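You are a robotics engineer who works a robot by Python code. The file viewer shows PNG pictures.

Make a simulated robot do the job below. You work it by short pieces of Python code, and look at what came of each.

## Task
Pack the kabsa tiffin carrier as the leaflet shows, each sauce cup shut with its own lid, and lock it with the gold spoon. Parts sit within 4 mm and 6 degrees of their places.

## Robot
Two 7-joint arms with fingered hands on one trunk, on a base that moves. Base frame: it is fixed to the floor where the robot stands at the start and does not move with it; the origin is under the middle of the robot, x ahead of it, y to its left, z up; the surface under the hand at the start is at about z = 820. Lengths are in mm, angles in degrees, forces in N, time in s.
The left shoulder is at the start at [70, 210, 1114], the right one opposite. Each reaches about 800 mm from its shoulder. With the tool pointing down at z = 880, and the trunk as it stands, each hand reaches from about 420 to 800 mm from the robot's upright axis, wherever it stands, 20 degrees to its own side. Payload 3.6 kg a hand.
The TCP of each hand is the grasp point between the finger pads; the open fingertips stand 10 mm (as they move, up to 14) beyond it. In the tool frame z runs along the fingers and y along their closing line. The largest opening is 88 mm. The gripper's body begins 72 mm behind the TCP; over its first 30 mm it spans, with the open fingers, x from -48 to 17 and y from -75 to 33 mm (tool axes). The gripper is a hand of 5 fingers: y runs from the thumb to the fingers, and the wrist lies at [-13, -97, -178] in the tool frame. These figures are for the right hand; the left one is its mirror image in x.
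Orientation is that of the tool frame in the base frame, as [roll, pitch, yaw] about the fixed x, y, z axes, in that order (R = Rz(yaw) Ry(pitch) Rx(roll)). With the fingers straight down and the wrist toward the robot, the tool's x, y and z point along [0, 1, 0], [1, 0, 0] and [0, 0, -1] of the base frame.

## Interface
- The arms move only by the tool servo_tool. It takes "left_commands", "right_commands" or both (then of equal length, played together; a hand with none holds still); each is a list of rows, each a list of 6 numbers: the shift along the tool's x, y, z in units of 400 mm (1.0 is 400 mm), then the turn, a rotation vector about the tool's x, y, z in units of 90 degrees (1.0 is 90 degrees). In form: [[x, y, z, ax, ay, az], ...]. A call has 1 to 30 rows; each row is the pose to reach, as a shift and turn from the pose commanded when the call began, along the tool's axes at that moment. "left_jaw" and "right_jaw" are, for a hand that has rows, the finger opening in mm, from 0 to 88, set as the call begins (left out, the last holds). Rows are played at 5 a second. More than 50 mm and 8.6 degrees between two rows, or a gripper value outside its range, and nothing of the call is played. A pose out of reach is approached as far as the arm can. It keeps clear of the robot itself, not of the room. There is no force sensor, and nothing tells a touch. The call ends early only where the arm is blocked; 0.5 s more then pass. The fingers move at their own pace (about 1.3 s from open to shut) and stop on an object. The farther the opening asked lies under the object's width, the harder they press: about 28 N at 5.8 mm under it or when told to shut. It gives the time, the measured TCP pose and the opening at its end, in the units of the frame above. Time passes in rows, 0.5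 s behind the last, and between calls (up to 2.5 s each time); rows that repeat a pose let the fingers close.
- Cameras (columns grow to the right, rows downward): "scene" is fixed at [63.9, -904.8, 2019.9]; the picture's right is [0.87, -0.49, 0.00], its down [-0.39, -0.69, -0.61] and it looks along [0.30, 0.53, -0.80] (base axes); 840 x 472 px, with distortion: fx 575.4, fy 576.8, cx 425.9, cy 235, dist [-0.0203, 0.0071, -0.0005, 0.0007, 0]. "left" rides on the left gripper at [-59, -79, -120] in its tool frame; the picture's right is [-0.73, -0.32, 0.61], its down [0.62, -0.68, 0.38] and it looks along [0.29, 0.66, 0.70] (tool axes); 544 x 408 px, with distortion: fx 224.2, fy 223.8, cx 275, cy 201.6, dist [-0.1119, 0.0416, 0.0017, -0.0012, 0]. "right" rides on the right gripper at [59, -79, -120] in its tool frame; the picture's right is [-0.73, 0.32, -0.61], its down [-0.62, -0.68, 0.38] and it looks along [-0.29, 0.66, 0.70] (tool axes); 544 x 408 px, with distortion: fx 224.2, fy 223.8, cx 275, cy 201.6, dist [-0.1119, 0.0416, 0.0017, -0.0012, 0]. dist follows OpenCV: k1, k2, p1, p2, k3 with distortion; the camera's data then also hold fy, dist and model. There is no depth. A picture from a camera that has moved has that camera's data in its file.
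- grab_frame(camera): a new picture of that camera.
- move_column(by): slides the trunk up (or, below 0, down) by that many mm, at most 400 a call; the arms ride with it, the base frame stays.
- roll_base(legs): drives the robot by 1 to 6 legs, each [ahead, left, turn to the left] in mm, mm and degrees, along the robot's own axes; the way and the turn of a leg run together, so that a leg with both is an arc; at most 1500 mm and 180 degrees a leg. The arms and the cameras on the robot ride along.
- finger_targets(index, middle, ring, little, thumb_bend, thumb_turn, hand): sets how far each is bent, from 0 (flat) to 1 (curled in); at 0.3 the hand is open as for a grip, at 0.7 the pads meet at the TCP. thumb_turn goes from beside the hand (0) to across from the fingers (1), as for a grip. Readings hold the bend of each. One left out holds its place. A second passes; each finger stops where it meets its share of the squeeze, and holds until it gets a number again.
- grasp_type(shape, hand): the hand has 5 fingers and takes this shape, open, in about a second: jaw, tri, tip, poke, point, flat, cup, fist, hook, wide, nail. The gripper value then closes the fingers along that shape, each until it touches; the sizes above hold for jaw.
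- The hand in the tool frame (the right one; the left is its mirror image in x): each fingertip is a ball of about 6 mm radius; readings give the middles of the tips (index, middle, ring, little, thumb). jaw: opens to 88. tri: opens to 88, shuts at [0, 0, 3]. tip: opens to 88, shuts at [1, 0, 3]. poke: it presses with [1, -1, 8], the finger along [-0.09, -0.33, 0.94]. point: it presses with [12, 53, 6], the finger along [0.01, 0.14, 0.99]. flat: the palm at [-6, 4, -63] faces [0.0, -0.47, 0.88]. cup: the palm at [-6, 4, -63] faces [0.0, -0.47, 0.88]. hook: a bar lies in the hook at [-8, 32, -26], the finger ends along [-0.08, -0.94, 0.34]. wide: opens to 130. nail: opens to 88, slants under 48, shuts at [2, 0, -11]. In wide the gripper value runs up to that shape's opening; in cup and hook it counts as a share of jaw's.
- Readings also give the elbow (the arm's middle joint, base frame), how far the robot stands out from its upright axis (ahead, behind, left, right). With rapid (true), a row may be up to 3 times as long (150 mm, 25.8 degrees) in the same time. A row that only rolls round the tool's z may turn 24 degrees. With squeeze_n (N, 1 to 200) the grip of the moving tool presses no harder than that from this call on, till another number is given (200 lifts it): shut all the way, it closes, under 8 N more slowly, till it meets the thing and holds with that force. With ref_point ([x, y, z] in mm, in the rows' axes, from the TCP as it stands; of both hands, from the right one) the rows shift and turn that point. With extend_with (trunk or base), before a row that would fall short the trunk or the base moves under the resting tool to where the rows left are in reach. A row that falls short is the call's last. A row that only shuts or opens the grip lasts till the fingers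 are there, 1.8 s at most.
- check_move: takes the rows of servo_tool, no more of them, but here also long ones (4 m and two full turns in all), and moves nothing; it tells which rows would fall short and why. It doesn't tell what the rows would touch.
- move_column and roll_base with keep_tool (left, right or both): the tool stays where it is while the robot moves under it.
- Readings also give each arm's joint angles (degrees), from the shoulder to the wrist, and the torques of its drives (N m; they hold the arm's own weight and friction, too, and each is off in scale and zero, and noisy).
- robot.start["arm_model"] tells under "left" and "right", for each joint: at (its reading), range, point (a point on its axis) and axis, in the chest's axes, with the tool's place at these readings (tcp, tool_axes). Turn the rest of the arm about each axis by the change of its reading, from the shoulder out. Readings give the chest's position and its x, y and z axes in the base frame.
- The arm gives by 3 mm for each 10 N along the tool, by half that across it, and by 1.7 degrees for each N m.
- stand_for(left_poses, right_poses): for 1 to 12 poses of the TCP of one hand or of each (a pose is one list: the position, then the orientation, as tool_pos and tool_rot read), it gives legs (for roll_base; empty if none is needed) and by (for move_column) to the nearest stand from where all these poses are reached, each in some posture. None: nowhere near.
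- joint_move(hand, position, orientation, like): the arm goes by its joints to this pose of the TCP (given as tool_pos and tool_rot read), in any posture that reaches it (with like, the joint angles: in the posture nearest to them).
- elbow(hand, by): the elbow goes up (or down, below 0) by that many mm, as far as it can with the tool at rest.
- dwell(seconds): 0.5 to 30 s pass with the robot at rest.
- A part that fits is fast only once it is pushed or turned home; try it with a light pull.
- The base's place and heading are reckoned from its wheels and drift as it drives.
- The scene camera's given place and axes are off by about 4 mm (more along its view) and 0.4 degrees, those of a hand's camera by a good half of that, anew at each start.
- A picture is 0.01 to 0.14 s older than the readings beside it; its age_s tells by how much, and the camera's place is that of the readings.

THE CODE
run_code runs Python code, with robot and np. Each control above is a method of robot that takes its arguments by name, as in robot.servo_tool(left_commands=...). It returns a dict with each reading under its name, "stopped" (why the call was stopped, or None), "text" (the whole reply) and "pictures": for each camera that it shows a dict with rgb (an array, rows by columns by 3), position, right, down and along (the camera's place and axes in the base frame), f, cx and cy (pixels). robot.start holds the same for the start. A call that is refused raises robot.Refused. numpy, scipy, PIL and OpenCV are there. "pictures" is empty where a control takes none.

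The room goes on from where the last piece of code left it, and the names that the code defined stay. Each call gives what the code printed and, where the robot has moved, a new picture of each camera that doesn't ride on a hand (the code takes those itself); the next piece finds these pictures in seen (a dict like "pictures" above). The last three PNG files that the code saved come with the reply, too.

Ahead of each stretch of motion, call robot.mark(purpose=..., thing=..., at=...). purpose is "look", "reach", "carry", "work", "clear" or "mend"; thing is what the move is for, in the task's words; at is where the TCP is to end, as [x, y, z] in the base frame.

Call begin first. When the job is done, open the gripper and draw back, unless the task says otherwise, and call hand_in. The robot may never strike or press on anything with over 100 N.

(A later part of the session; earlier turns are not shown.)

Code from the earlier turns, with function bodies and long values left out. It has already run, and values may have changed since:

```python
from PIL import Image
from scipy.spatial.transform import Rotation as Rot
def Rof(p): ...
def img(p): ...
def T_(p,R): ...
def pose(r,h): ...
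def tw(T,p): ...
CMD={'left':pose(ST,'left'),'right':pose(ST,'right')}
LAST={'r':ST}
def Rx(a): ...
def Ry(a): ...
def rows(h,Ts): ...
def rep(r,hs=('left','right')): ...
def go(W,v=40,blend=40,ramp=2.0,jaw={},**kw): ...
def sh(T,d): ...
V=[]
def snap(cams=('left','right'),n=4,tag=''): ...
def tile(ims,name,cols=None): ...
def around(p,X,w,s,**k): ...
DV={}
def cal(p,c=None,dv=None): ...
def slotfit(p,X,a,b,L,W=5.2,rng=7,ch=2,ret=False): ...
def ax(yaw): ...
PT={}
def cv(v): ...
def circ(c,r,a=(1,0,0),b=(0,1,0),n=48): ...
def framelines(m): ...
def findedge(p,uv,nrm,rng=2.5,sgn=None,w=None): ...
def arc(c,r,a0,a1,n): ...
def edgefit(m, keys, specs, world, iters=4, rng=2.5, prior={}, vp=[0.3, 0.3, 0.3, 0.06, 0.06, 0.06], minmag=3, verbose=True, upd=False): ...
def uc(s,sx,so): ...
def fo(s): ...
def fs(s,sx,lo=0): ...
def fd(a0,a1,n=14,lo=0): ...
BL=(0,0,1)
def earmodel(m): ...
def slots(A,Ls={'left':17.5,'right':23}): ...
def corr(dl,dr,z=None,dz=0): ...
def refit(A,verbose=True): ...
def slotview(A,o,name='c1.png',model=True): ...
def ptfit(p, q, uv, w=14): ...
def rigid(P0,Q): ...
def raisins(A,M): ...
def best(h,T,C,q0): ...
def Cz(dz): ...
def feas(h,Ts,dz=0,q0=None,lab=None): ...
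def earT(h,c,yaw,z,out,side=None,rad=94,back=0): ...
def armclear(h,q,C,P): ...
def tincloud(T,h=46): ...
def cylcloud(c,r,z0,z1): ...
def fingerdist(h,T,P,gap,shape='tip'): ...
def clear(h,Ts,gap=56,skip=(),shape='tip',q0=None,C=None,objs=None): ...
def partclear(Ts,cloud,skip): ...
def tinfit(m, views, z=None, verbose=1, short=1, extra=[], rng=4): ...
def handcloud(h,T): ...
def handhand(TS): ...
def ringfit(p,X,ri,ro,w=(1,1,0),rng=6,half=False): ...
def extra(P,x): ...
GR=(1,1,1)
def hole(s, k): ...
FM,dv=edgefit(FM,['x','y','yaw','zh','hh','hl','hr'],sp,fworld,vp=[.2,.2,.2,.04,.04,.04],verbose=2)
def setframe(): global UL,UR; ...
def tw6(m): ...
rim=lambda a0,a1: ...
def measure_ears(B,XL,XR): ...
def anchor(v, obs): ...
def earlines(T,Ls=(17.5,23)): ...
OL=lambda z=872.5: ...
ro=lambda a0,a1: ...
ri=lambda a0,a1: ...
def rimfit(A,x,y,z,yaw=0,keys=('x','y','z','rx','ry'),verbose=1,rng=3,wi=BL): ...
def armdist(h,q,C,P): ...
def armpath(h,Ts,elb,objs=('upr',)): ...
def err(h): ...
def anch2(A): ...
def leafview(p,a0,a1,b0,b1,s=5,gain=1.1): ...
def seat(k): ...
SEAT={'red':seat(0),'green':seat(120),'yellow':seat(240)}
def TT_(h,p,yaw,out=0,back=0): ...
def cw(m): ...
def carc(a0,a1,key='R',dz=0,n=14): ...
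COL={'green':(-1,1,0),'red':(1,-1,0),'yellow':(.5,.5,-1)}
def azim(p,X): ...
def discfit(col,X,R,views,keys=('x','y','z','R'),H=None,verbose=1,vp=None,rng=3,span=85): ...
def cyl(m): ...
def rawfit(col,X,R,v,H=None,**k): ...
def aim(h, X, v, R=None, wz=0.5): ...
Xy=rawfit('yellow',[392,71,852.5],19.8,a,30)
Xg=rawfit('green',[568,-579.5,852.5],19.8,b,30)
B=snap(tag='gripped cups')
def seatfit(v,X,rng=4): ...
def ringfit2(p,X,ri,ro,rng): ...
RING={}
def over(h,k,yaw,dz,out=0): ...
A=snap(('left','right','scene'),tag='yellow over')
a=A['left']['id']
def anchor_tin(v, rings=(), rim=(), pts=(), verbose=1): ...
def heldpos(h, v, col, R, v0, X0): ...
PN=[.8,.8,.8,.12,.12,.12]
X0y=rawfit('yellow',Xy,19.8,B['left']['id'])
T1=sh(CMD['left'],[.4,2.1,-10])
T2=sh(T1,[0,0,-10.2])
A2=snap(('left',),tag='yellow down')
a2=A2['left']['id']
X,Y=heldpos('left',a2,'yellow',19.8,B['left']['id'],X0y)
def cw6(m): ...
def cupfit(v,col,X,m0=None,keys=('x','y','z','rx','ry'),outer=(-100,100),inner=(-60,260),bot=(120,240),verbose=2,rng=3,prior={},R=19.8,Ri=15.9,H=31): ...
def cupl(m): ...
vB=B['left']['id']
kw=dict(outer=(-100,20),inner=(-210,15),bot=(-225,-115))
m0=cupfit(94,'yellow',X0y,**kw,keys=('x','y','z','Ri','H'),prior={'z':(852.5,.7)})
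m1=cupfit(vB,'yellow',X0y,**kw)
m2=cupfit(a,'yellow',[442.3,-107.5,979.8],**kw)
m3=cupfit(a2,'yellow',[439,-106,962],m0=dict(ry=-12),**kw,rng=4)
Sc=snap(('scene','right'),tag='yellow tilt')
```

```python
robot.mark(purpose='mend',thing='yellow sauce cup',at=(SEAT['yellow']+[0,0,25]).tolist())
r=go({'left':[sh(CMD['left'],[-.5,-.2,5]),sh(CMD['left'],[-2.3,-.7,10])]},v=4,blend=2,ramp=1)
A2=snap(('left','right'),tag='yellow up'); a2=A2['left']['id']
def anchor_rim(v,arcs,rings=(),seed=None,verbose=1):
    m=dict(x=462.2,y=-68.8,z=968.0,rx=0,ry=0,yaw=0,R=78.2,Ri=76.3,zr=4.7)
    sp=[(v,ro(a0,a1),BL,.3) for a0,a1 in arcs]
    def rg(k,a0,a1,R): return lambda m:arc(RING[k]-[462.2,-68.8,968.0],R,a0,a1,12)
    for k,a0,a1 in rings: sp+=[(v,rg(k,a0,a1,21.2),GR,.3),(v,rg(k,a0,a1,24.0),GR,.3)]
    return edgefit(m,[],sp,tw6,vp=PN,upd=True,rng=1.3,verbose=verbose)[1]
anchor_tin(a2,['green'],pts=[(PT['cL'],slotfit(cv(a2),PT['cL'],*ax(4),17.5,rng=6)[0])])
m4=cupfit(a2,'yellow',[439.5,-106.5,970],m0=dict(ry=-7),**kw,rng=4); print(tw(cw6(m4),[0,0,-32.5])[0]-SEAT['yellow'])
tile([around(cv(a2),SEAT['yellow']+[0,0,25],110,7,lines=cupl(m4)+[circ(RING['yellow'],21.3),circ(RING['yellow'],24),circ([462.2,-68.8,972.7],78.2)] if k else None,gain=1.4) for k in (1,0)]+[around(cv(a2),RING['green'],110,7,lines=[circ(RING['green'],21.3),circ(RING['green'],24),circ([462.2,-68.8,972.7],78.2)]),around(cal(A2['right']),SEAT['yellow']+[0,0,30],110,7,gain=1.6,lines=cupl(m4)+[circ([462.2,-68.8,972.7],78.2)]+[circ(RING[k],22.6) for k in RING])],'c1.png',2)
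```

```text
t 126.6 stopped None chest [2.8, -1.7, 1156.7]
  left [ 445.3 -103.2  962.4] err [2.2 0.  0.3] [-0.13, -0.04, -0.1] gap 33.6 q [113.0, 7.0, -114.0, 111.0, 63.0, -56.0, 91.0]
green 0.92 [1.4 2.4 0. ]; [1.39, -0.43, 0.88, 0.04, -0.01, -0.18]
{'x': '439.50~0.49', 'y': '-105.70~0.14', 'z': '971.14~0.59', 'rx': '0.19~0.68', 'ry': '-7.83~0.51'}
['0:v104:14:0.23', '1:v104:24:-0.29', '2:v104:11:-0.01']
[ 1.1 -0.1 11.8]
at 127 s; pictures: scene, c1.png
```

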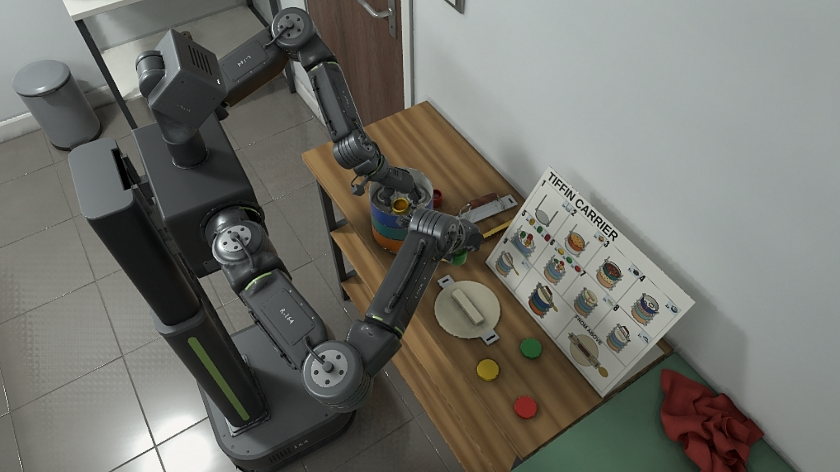

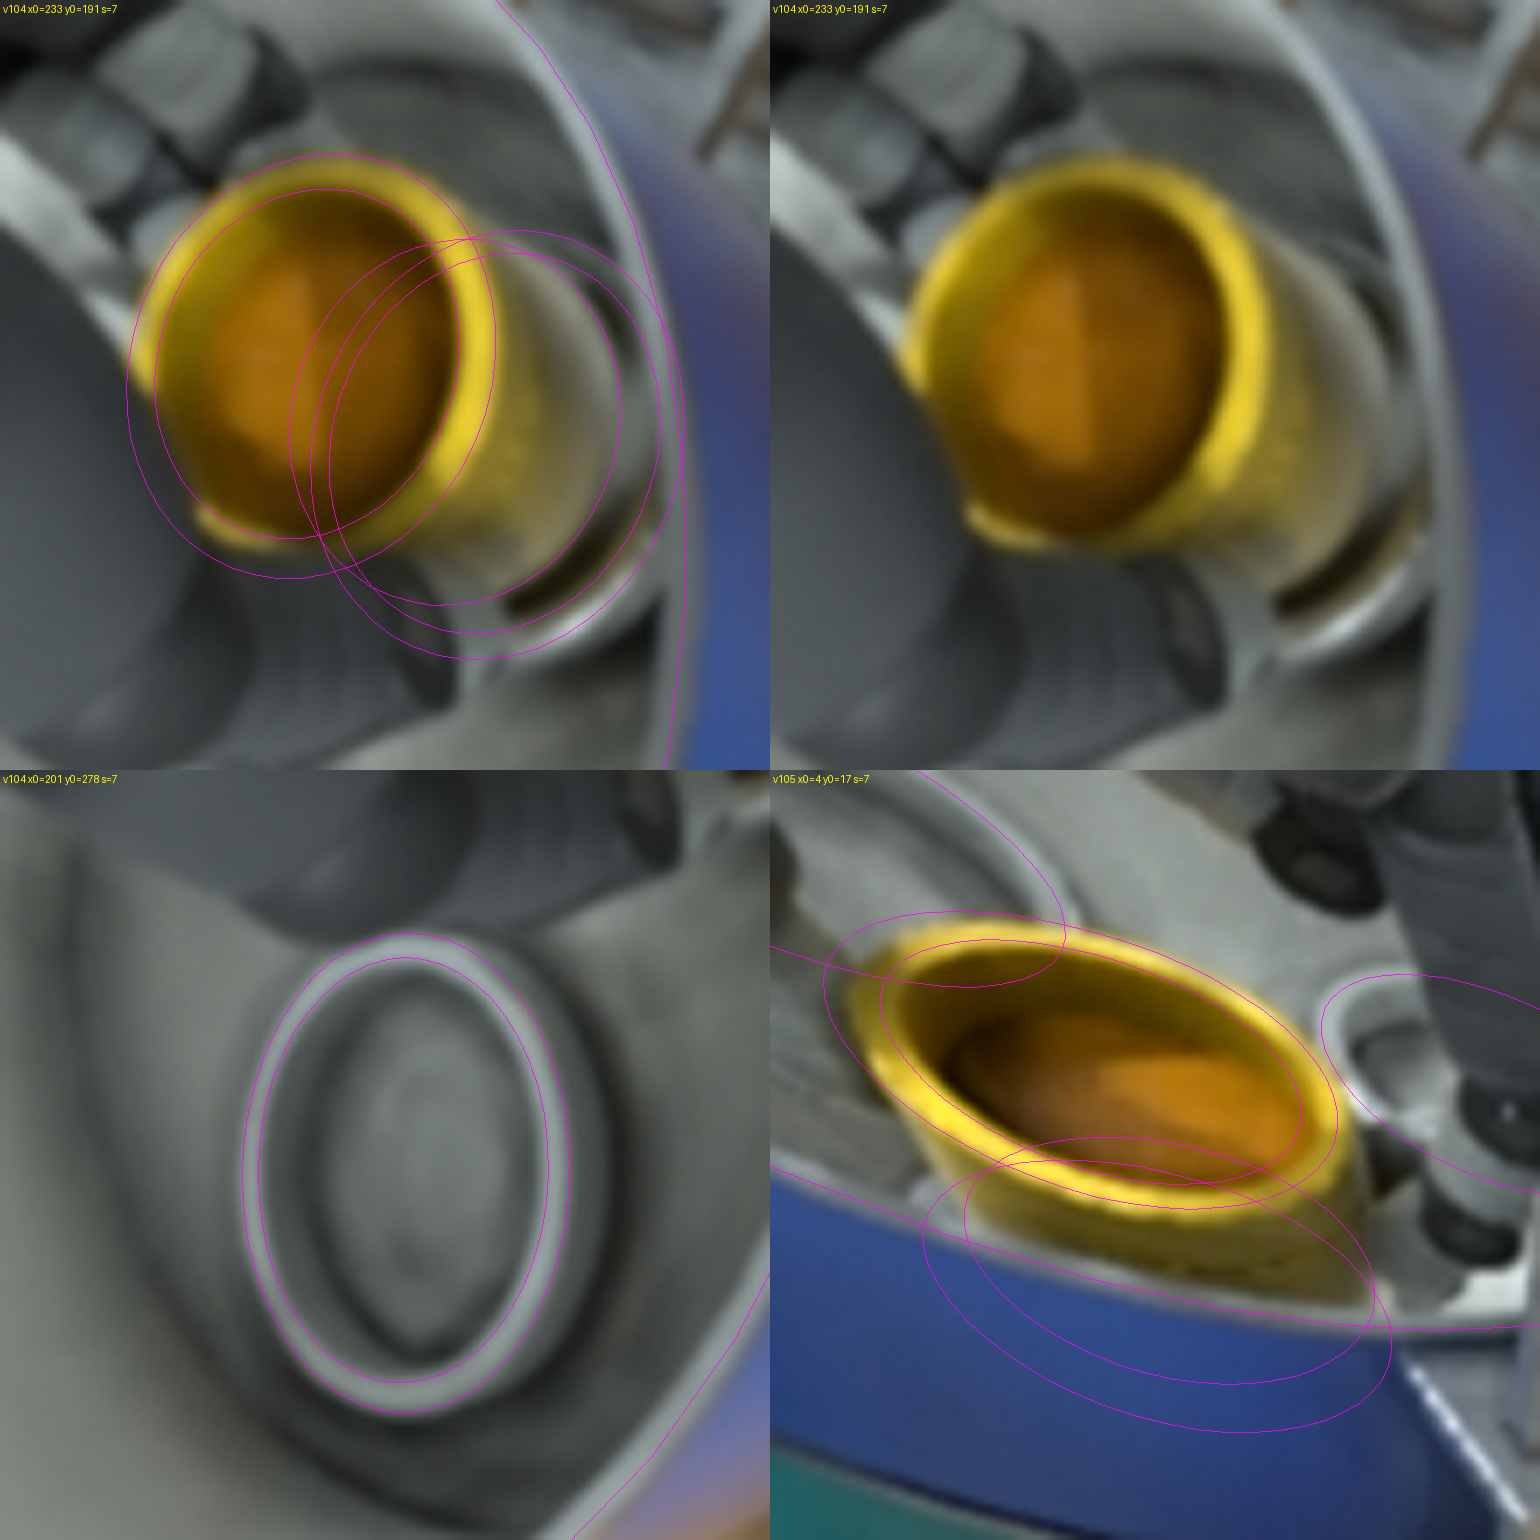

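```python
import inspect
A=snap(('left','right','scene'),tag='yel5')
print({k:v['id'] for k,v in A.items()}, list(DV)[-8:])
Image.fromarray(np.clip(img(A['left'])*1.2,0,255).astype(np.uint8)).resize((1088,816),Image.BICUBIC).save('a.png')
Image.fromarray(np.clip(img(A['right'])*1.2,0,255).astype(np.uint8)).resize((1088,816),Image.BICUBIC).save('b.png')
Image.fromarray(np.clip(img(A['scene'])*1.2,0,255).astype(np.uint8)).resize((1680,944),Image.BICUBIC).save('c.png')
rep(LAST['r'])
```

```text
{'left': 106, 'right': 107, 'scene': 108} [83, 86, 87, 89, 90, 98, 101, 104]
t 126.6 stopped None chest [2.8, -1.7, 1156.7]
  left [ 445.3 -103.2  962.4] err [2.2 0.  0.3] [-0.13, -0.04, -0.1] gap 33.6 q [113.0, 7.0, -114.0, 111.0, 63.0, -56.0, 91.0]
  right [ 459.8 -330.7 1044.5] err [-0.2 -0.7 -0.5] [0.03, -0.09, -0.1] gap 32.1 q [97.0, 86.0, -84.0, 121.0, 87.0, -65.0, 17.0]
at 127 s; pictures: a.png, b.png, c.png
```

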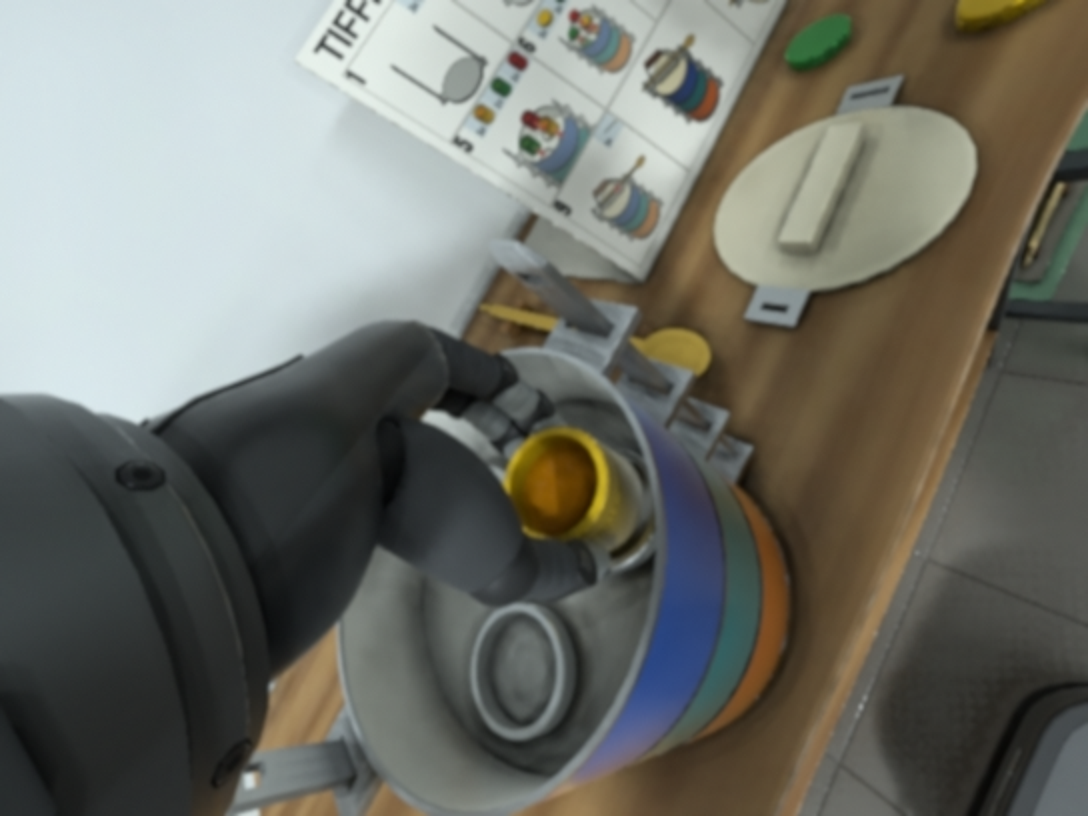

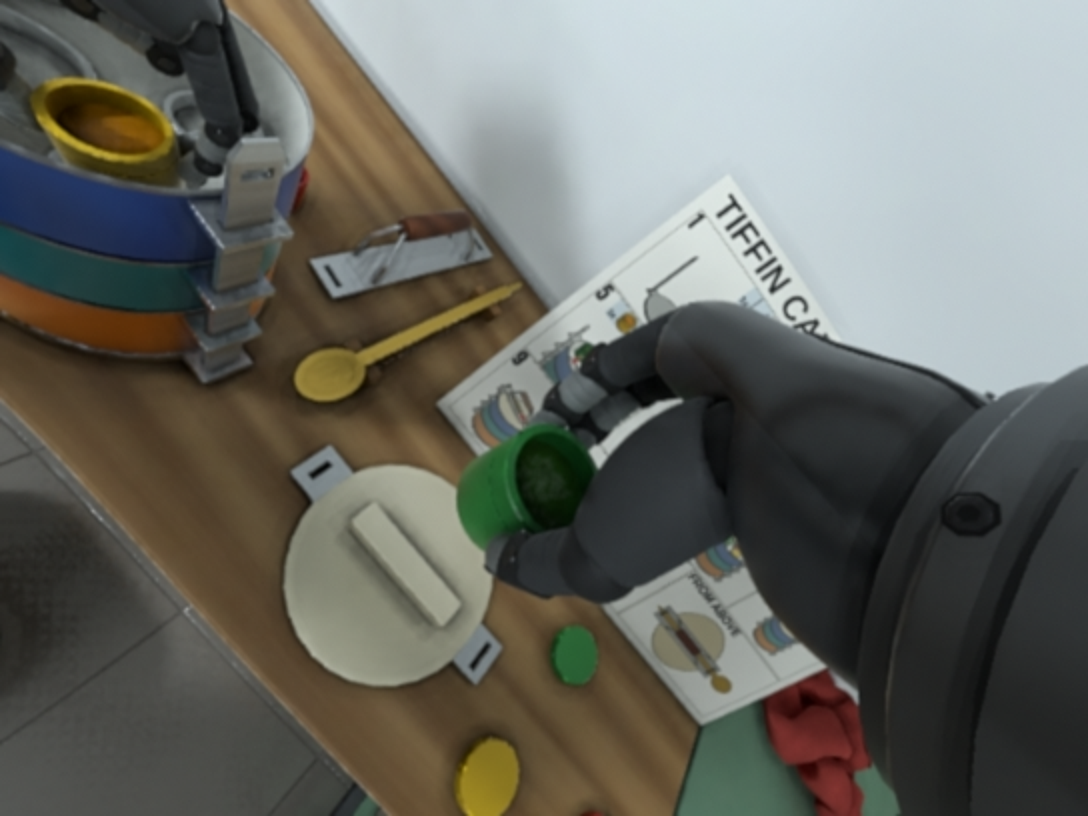

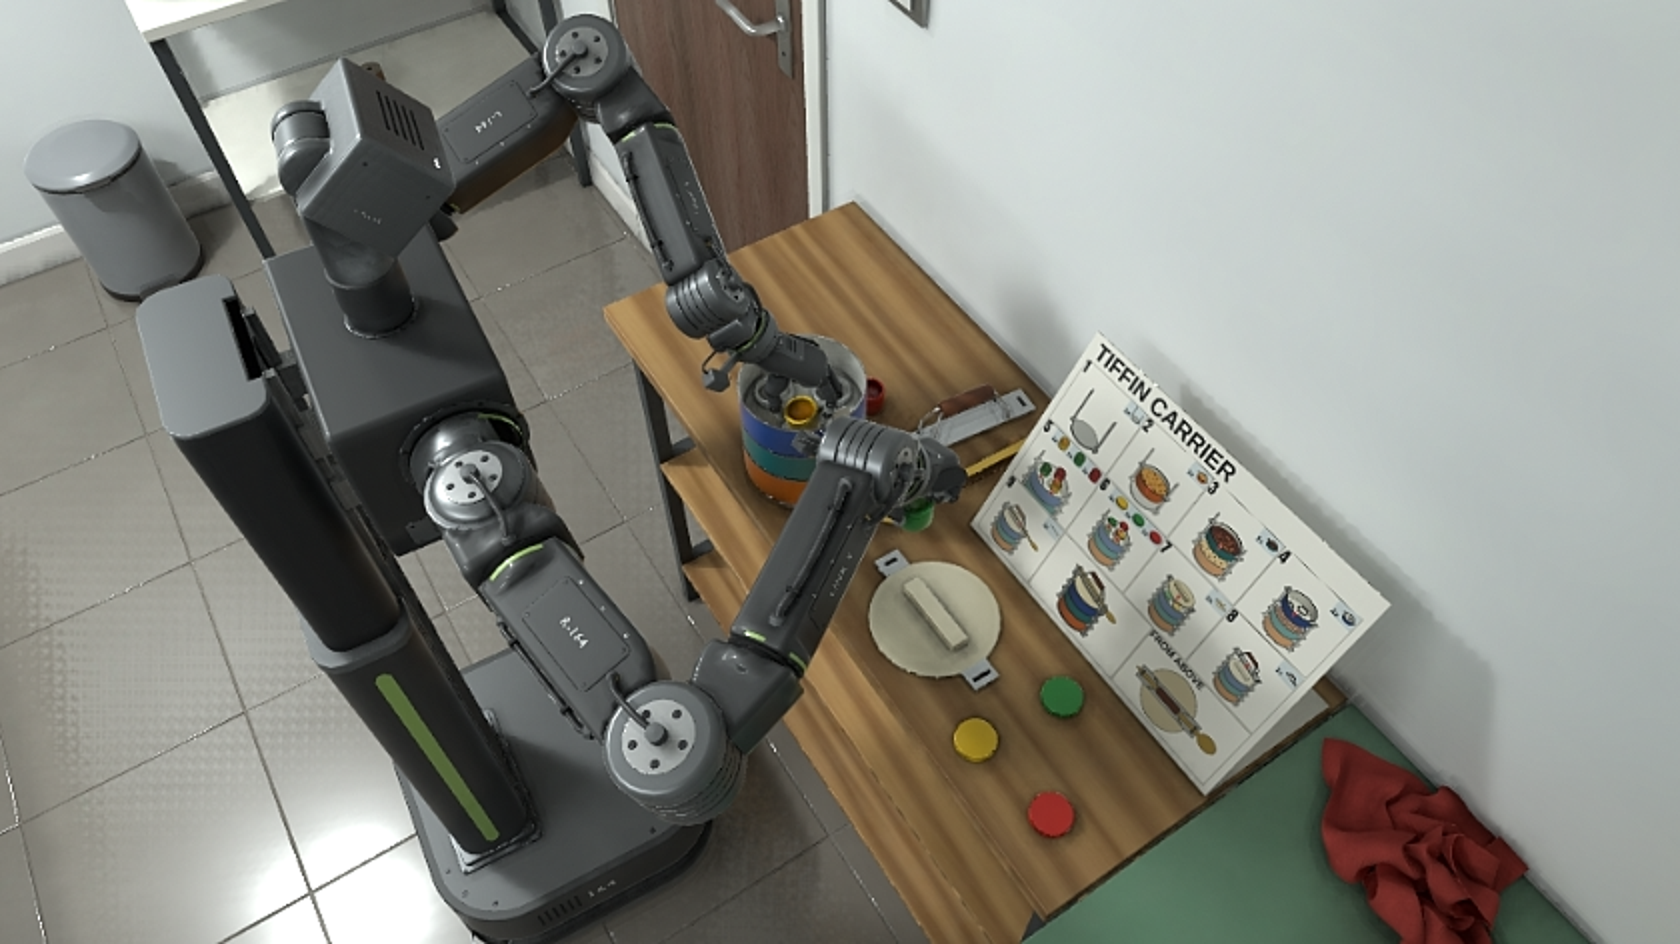

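```python
for i in range(96,109): print(i,V[i]['cam'],V[i]['tag'],V[i]['rd']['time'],np.round(DV.get(i,np.zeros(6)),2))
DV[106]=DV[104].copy()
rl=[circ(RING[k],r) for k in RING for r in (21.3,24)]
rim=[circ([462.2,-68.8,972.7],r,n=96) for r in (76.3,78.2)]
X=np.array([m4['x'],m4['y'],m4['z']])
ims=[around(cv(106),X-[0,0,20],110,8,gain=1.7),around(cv(106),X-[0,0,20],110,8,gain=1.7,lines=cupl(m4)+rl+rim)]
tile(ims,'a.png')
ims=[around(cv(107),X,150,6,gain=1.5),around(cv(107),X,150,6,gain=1.5,lines=cupl(m4)+rl+rim+framelines(FM))]
tile(ims,'b.png')
ims=[around(cv(108),X,90,10,gain=1.5),around(cv(108),X,90,10,gain=1.5,lines=cupl(m4)+rl+rim+framelines(FM))]
tile(ims,'c.png')
```

```text
96 left gripped cups 119.8 [0. 0. 0. 0. 0. 0.]
97 right gripped cups 119.8 [0. 0. 0. 0. 0. 0.]
98 left yellow over 123.5 [ 1.6 -0.8  0.8  0.1  0.1 -0.1]
99 right yellow over 123.5 [0. 0. 0. 0. 0. 0.]
100 scene yellow over 123.5 [0. 0. 0. 0. 0. 0.]
101 left yellow down 125.3 [ 1.9 -0.4  0.9  0.   0.1 -0.1]
102 scene yellow tilt 125.3 [0. 0. 0. 0. 0. 0.]
103 right yellow tilt 125.3 [0. 0. 0. 0. 0. 0.]
104 left yellow up 126.6 [ 1.4 -0.4  0.9  0.  -0.  -0.2]
105 right yellow up 126.6 [0. 0. 0. 0. 0. 0.]
106 left yel5 126.6 [0. 0. 0. 0. 0. 0.]
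107 right yel5 126.6 [0. 0. 0. 0. 0. 0.]
108 scene yel5 126.6 [0. 0. 0. 0. 0. 0.]
at 127 s; pictures: a.png, b.png, c.png
```

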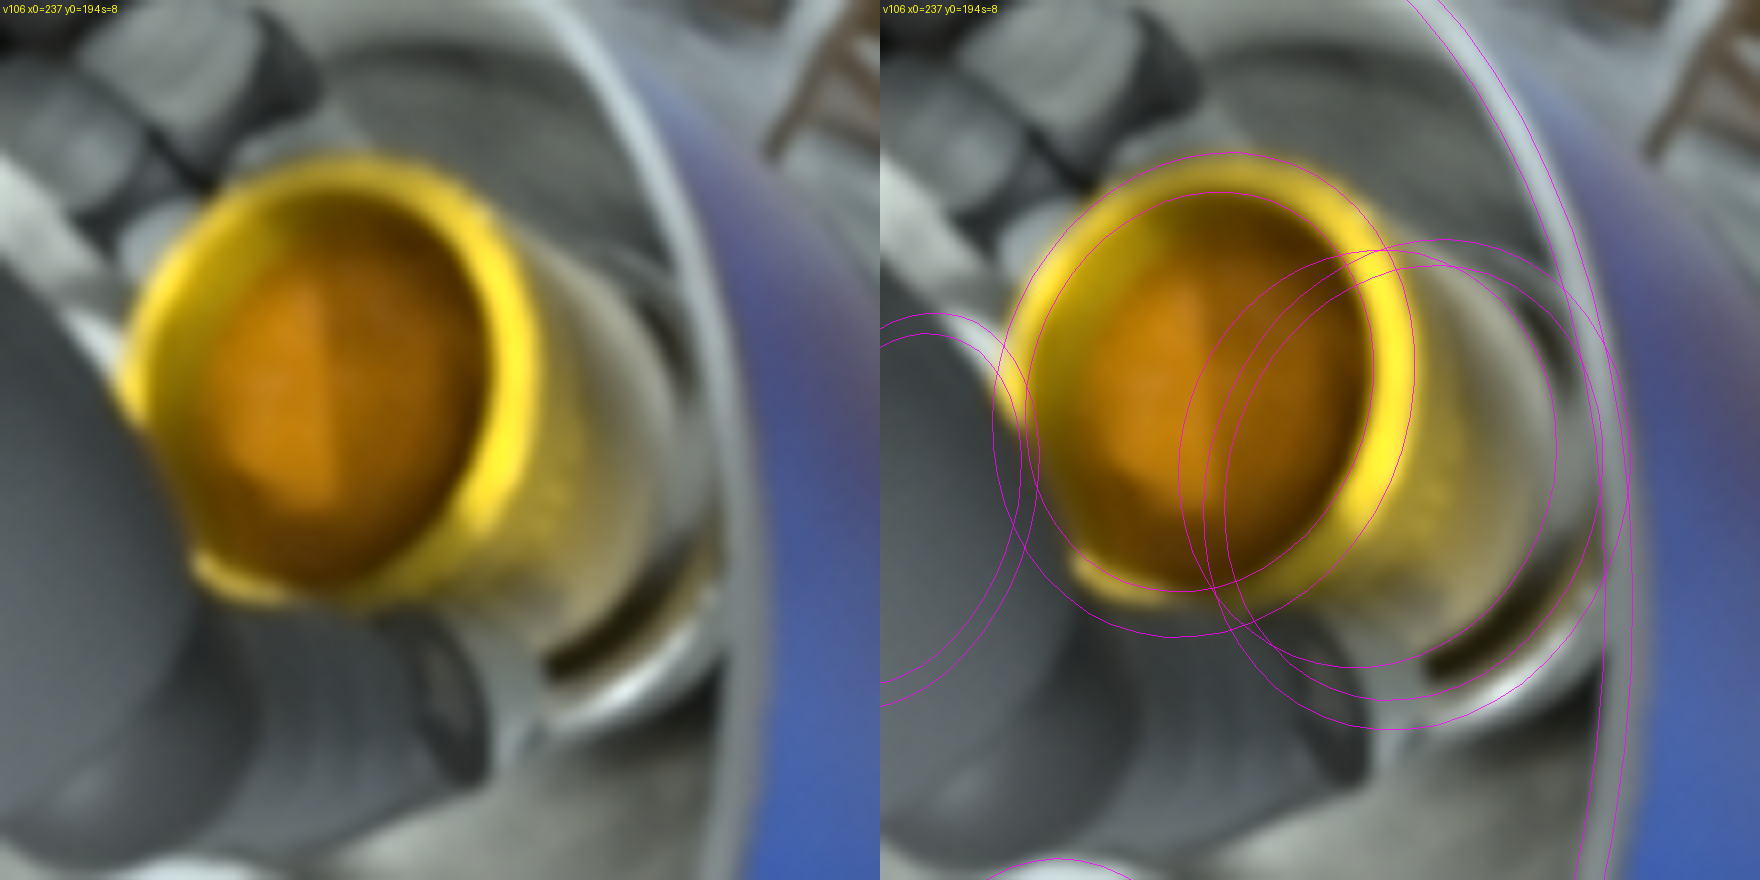

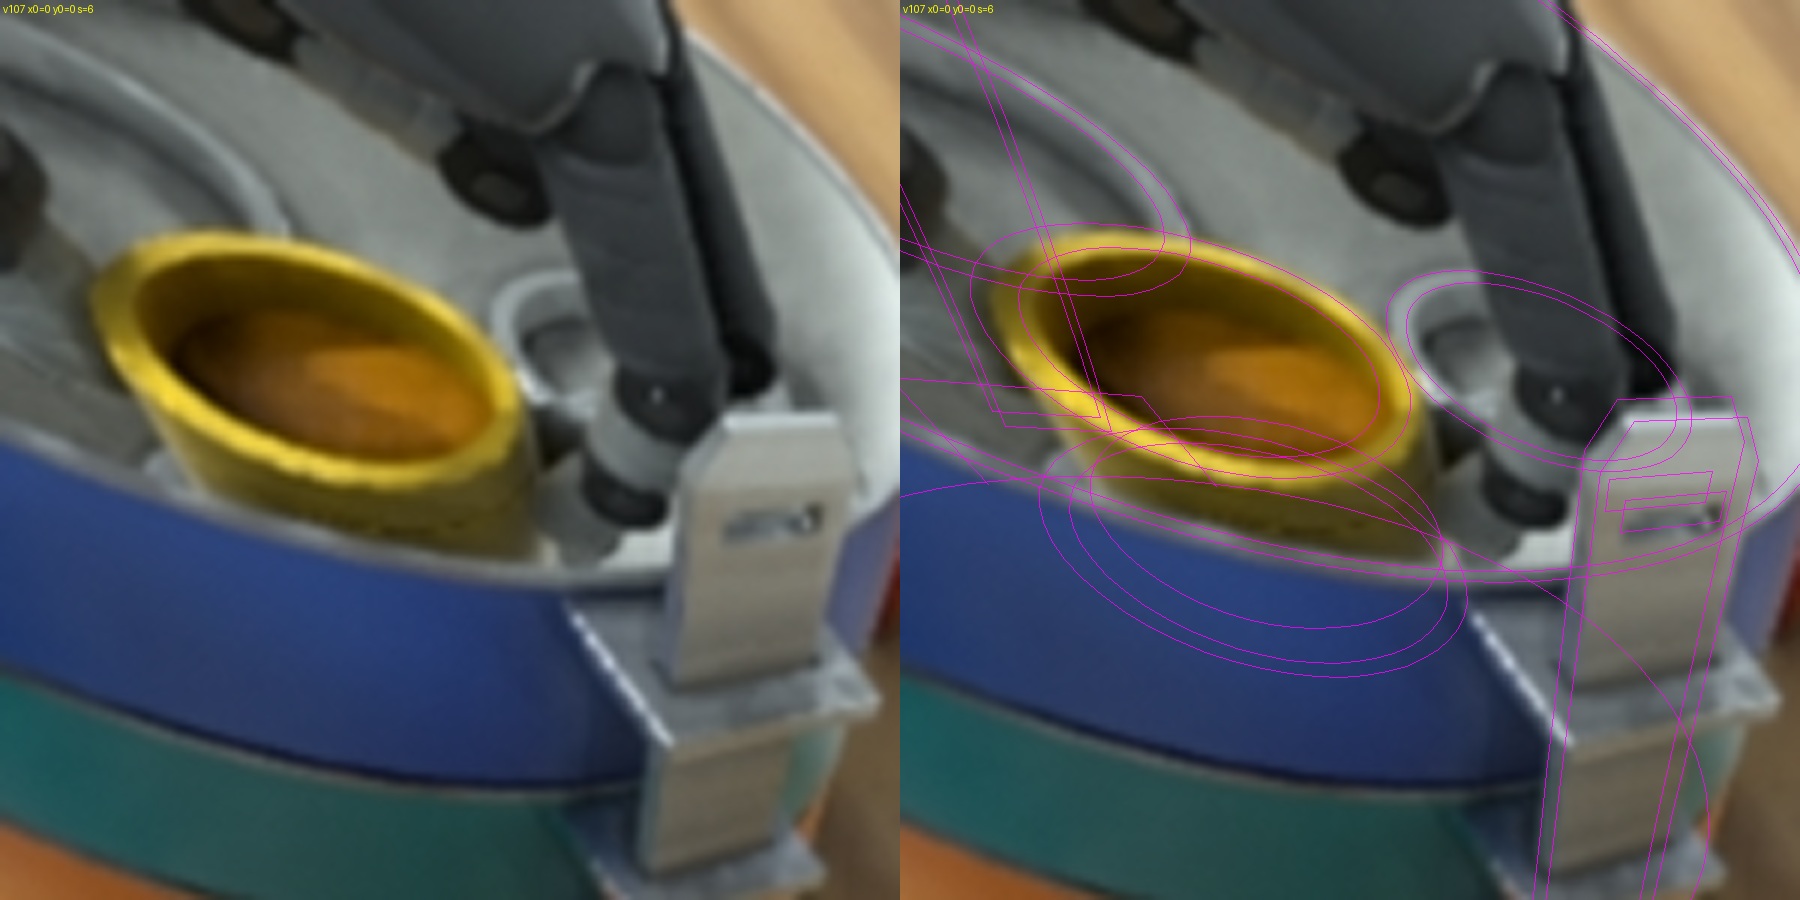

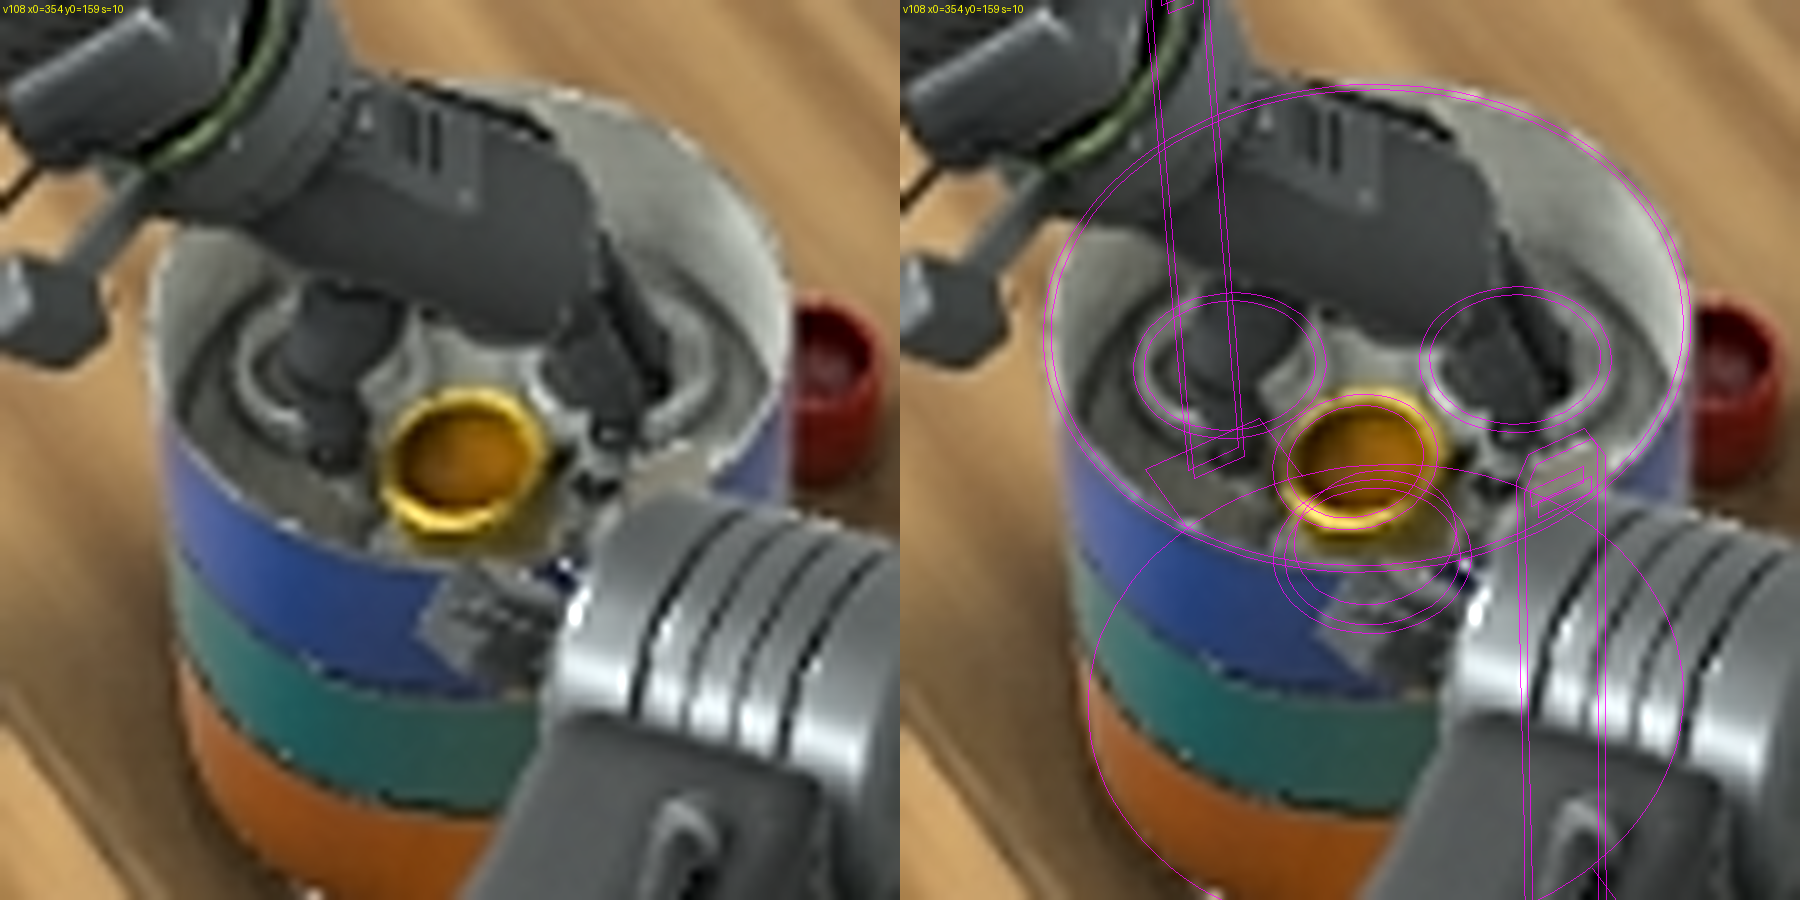

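```python
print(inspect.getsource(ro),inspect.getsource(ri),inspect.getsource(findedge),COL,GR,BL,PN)
DV.pop(107,None)
d=anchor_rim(107,[(0,35),(195,245)],rings=[('red',130,200),('green',-10,80)],verbose=2); print(np.round(DV[107],2))
def cup2(col,m,specs,keys=('x','y','z','rx','ry'),vp=[.15]*3+[.03]*3,rng=3,prior={},verbose=2):
    sp=[]
    X=np.array([m['x'],m['y'],m['z']])
    for v,outer,inner,bot in specs:
        az=azim(cv(v),X)
        if outer: sp.append((v,carc(az+outer[0],az+outer[1]),COL[col],.25))
        if inner: sp.append((v,carc(az+inner[0],az+inner[1],'Ri',n=24),GR,.25))
        if bot: sp.append((v,carc(az+bot[0],az+bot[1],dz='H'),None,.4))
    return edgefit(m,list(keys),sp,cw6,vp=vp,rng=rng,verbose=verbose,iters=6,prior=prior)[0]
m5=cup2('yellow',m4,[(106,(-100,20),(-100,20),(-190,-130)),(106,None,(-260,-100),None),(107,(-100,100),(-180,170),None)],keys=('x','y','z','rx','ry','Ri','H'))
print(tw(cw6(m5),[0,0,-32])[0]-SEAT['yellow'])
ims=[around(cv(106),X-[0,0,20],110,8,gain=1.7,lines=cupl(m5)+rl+rim),around(cv(107),X,150,6,gain=1.5,lines=cupl(m5)+rl+rim)]
tile(ims,'a.png')
```

```text
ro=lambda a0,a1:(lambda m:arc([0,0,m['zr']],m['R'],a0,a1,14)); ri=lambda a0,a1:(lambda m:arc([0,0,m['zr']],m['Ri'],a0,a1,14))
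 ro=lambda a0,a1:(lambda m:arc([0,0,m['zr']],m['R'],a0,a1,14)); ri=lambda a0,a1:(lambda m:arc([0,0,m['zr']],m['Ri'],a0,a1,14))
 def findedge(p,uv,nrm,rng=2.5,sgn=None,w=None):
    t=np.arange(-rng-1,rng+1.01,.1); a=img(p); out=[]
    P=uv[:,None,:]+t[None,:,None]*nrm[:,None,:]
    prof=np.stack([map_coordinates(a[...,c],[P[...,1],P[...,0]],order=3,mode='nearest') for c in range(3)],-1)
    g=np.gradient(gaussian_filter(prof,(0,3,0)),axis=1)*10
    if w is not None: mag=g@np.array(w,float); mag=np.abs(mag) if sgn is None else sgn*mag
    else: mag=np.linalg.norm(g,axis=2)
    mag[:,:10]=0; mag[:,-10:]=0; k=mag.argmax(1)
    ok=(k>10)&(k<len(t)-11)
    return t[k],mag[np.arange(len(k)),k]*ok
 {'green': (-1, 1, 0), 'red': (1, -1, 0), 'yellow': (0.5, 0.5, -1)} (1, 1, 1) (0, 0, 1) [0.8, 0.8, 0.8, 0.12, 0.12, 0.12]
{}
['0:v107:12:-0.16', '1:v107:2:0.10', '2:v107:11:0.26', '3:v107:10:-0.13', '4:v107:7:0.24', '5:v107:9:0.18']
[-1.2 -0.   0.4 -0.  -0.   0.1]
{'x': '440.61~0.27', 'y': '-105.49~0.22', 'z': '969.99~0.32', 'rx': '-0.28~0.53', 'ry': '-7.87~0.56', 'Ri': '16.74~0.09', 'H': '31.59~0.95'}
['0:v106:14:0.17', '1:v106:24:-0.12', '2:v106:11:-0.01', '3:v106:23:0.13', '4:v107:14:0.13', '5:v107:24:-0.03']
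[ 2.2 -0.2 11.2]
at 127 s; pictures: a.png
```

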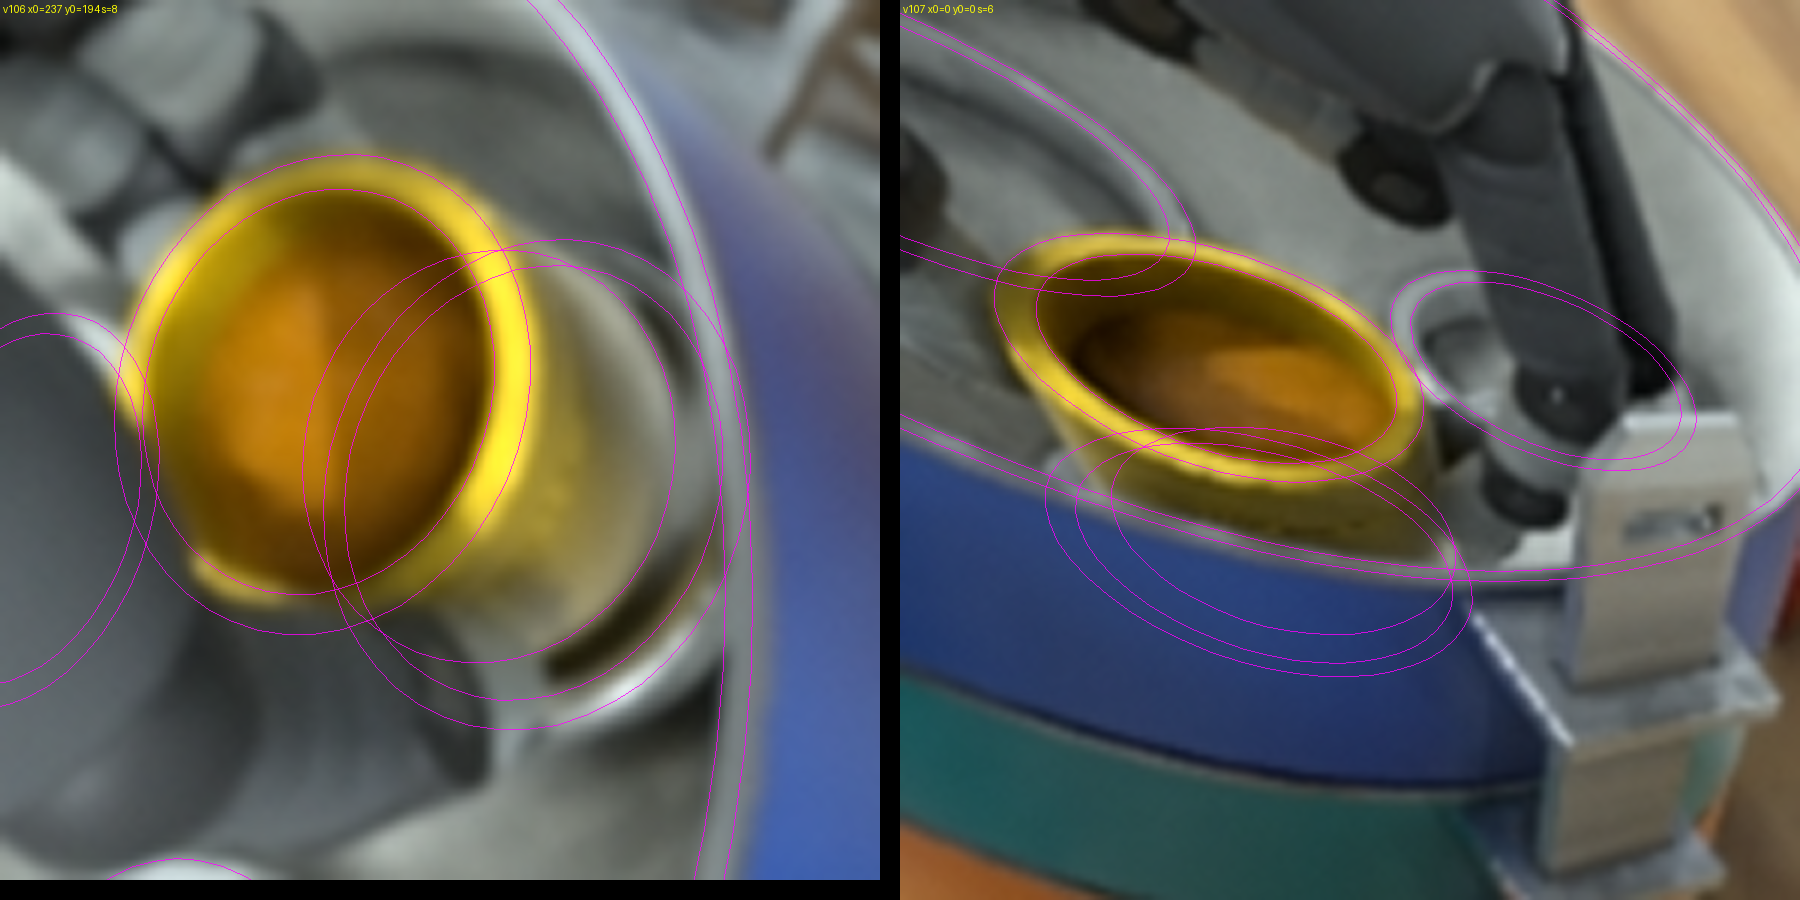

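```python
bot=tw(cw6(m5),[0,0,-32])[0]
M=T_(SEAT['yellow']+[0,0,8.5],Ry(7))@T_(-bot,np.eye(3))
Tm=pose(LAST['r'],'left'); Tm[:3,:3]=CMD['left'][:3,:3]
Tt=sh(M@Tm,[-1,0,0])
print(Tt[:3,3]); clear('left',[Tt,sh(Tt,[0,0,-9])],gap=40,shape='tri',skip=('yellow','green')); clear('left',[sh(Tt,[0,0,-9]),sh(Tt,[0,0,10]),sh(Tt,[0,0,30])],gap=50,shape='tri',skip=('yellow','green'))
print(robot.check_move(left_commands=rows('left',[Tt,sh(Tt,[0,0,-9])]))['text'][:400])
print(handhand({'left':[Tt],'right':[CMD['right']]}))
```

```text
[ 445.1 -103.   959.5]
left 15:index/blue 12:index/blue
left 10:index/blue 15:index/blue 20:index/blue
every row is in reach
left fingertips at the last pose, as now bent (base frame): [[462.0, -119.0, 946.0], [467.0, -106.0, 945.0], [458.0, -82.0, 1005.0], [463.0, -73.0, 1009.0], [423.0, -91.0, 951.0]]
[155]
None
at 127 s; pictures: scene
```

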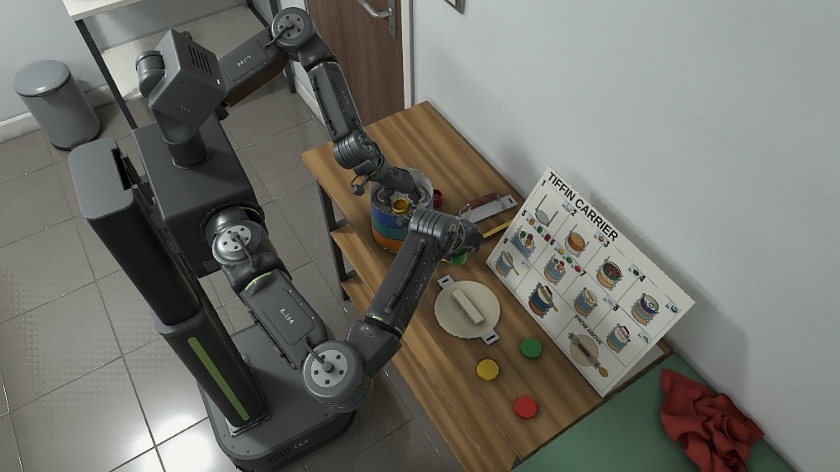

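```python
robot.mark(purpose='carry',thing='yellow sauce cup',at=sh(Tt,[0,0,-9])[:3,3].round(1).tolist())
P0=pose(LAST['r'],'left')
go({'left':[Tt]},v=15,ramp=1.0)
A=snap(('left','right'),tag='yel6'); a,b=A['left']['id'],A['right']['id']
DV[b]=DV[107].copy(); DV[a]=DV[106].copy()
anchor_rim(a,[(150,262)],rings=[('green',100,330),('yellow',150,200)],verbose=2); print(np.round(DV[a],2))
def movem(m,va,vb):
    p0,p1=cv(va),cv(vb); M=T_(p1['position'],Rof(p1).T)@np.linalg.inv(T_(p0['position'],Rof(p0).T)); T=M@cw6(m)
    z=T[:3,2]; o=dict(m); o.update(x=T[0,3],y=T[1,3],z=T[2,3],ry=np.degrees(np.arctan2(z[0],z[2])),rx=np.degrees(-np.arcsin(z[1]))); return o
mp=movem(m5,106,a); print({k:round(float(v),1) for k,v in mp.items()})
m6=cup2('yellow',mp,[(a,(-100,20),(-100,20),(-190,-130)),(a,None,(-260,-100),None),(b,(-100,100),(-180,170),None)])
print(tw(cw6(mp),[0,0,-32])[0]-SEAT['yellow'],tw(cw6(m6),[0,0,-32])[0]-SEAT['yellow'])
X=np.array([m6['x'],m6['y'],m6['z']])
ims=[around(cv(a),X-[0,0,20],110,8,gain=1.7,lines=cupl(m6)+rl+rim),around(cv(b),X,150,6,gain=1.5,lines=cupl(m6)+rl+rim)]
tile(ims,'a.png')
```

```text
t 127.8 stopped None chest [2.9, -1.7, 1156.8]
  left [ 447.1 -102.8  960. ] err [2.  0.2 0.5] [-0.04, -0.03, -0.07] gap 33.6 q [112.0, 7.0, -114.0, 106.0, 74.0, -52.0, 82.0]
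{}
['0:v109:11:-0.19', '1:v109:10:0.34', '2:v109:9:-0.12', '3:v109:12:-0.11', '4:v109:12:0.52']
[ 1.  -0.3  2.6  0.   0.6 -0.1]
{'x': 443.7, 'y': -104.6, 'z': 966.4, 'rx': -0.2, 'ry': -0.3, 'R': 19.8, 'Ri': 16.7, 'H': 31.6}
{'x': '443.63~0.26', 'y': '-104.61~0.23', 'z': '967.00~0.36', 'rx': '0.44~0.50', 'ry': '0.06~0.41'}
['0:v109:14:0.14', '1:v109:24:-0.04', '2:v109:14:0.02', '3:v109:23:0.13', '4:v110:14:0.02', '5:v110:23:0.01']
[1.  0.7 7.3] [0.8 1.1 7.9]
at 128 s; pictures: scene, a.png
```

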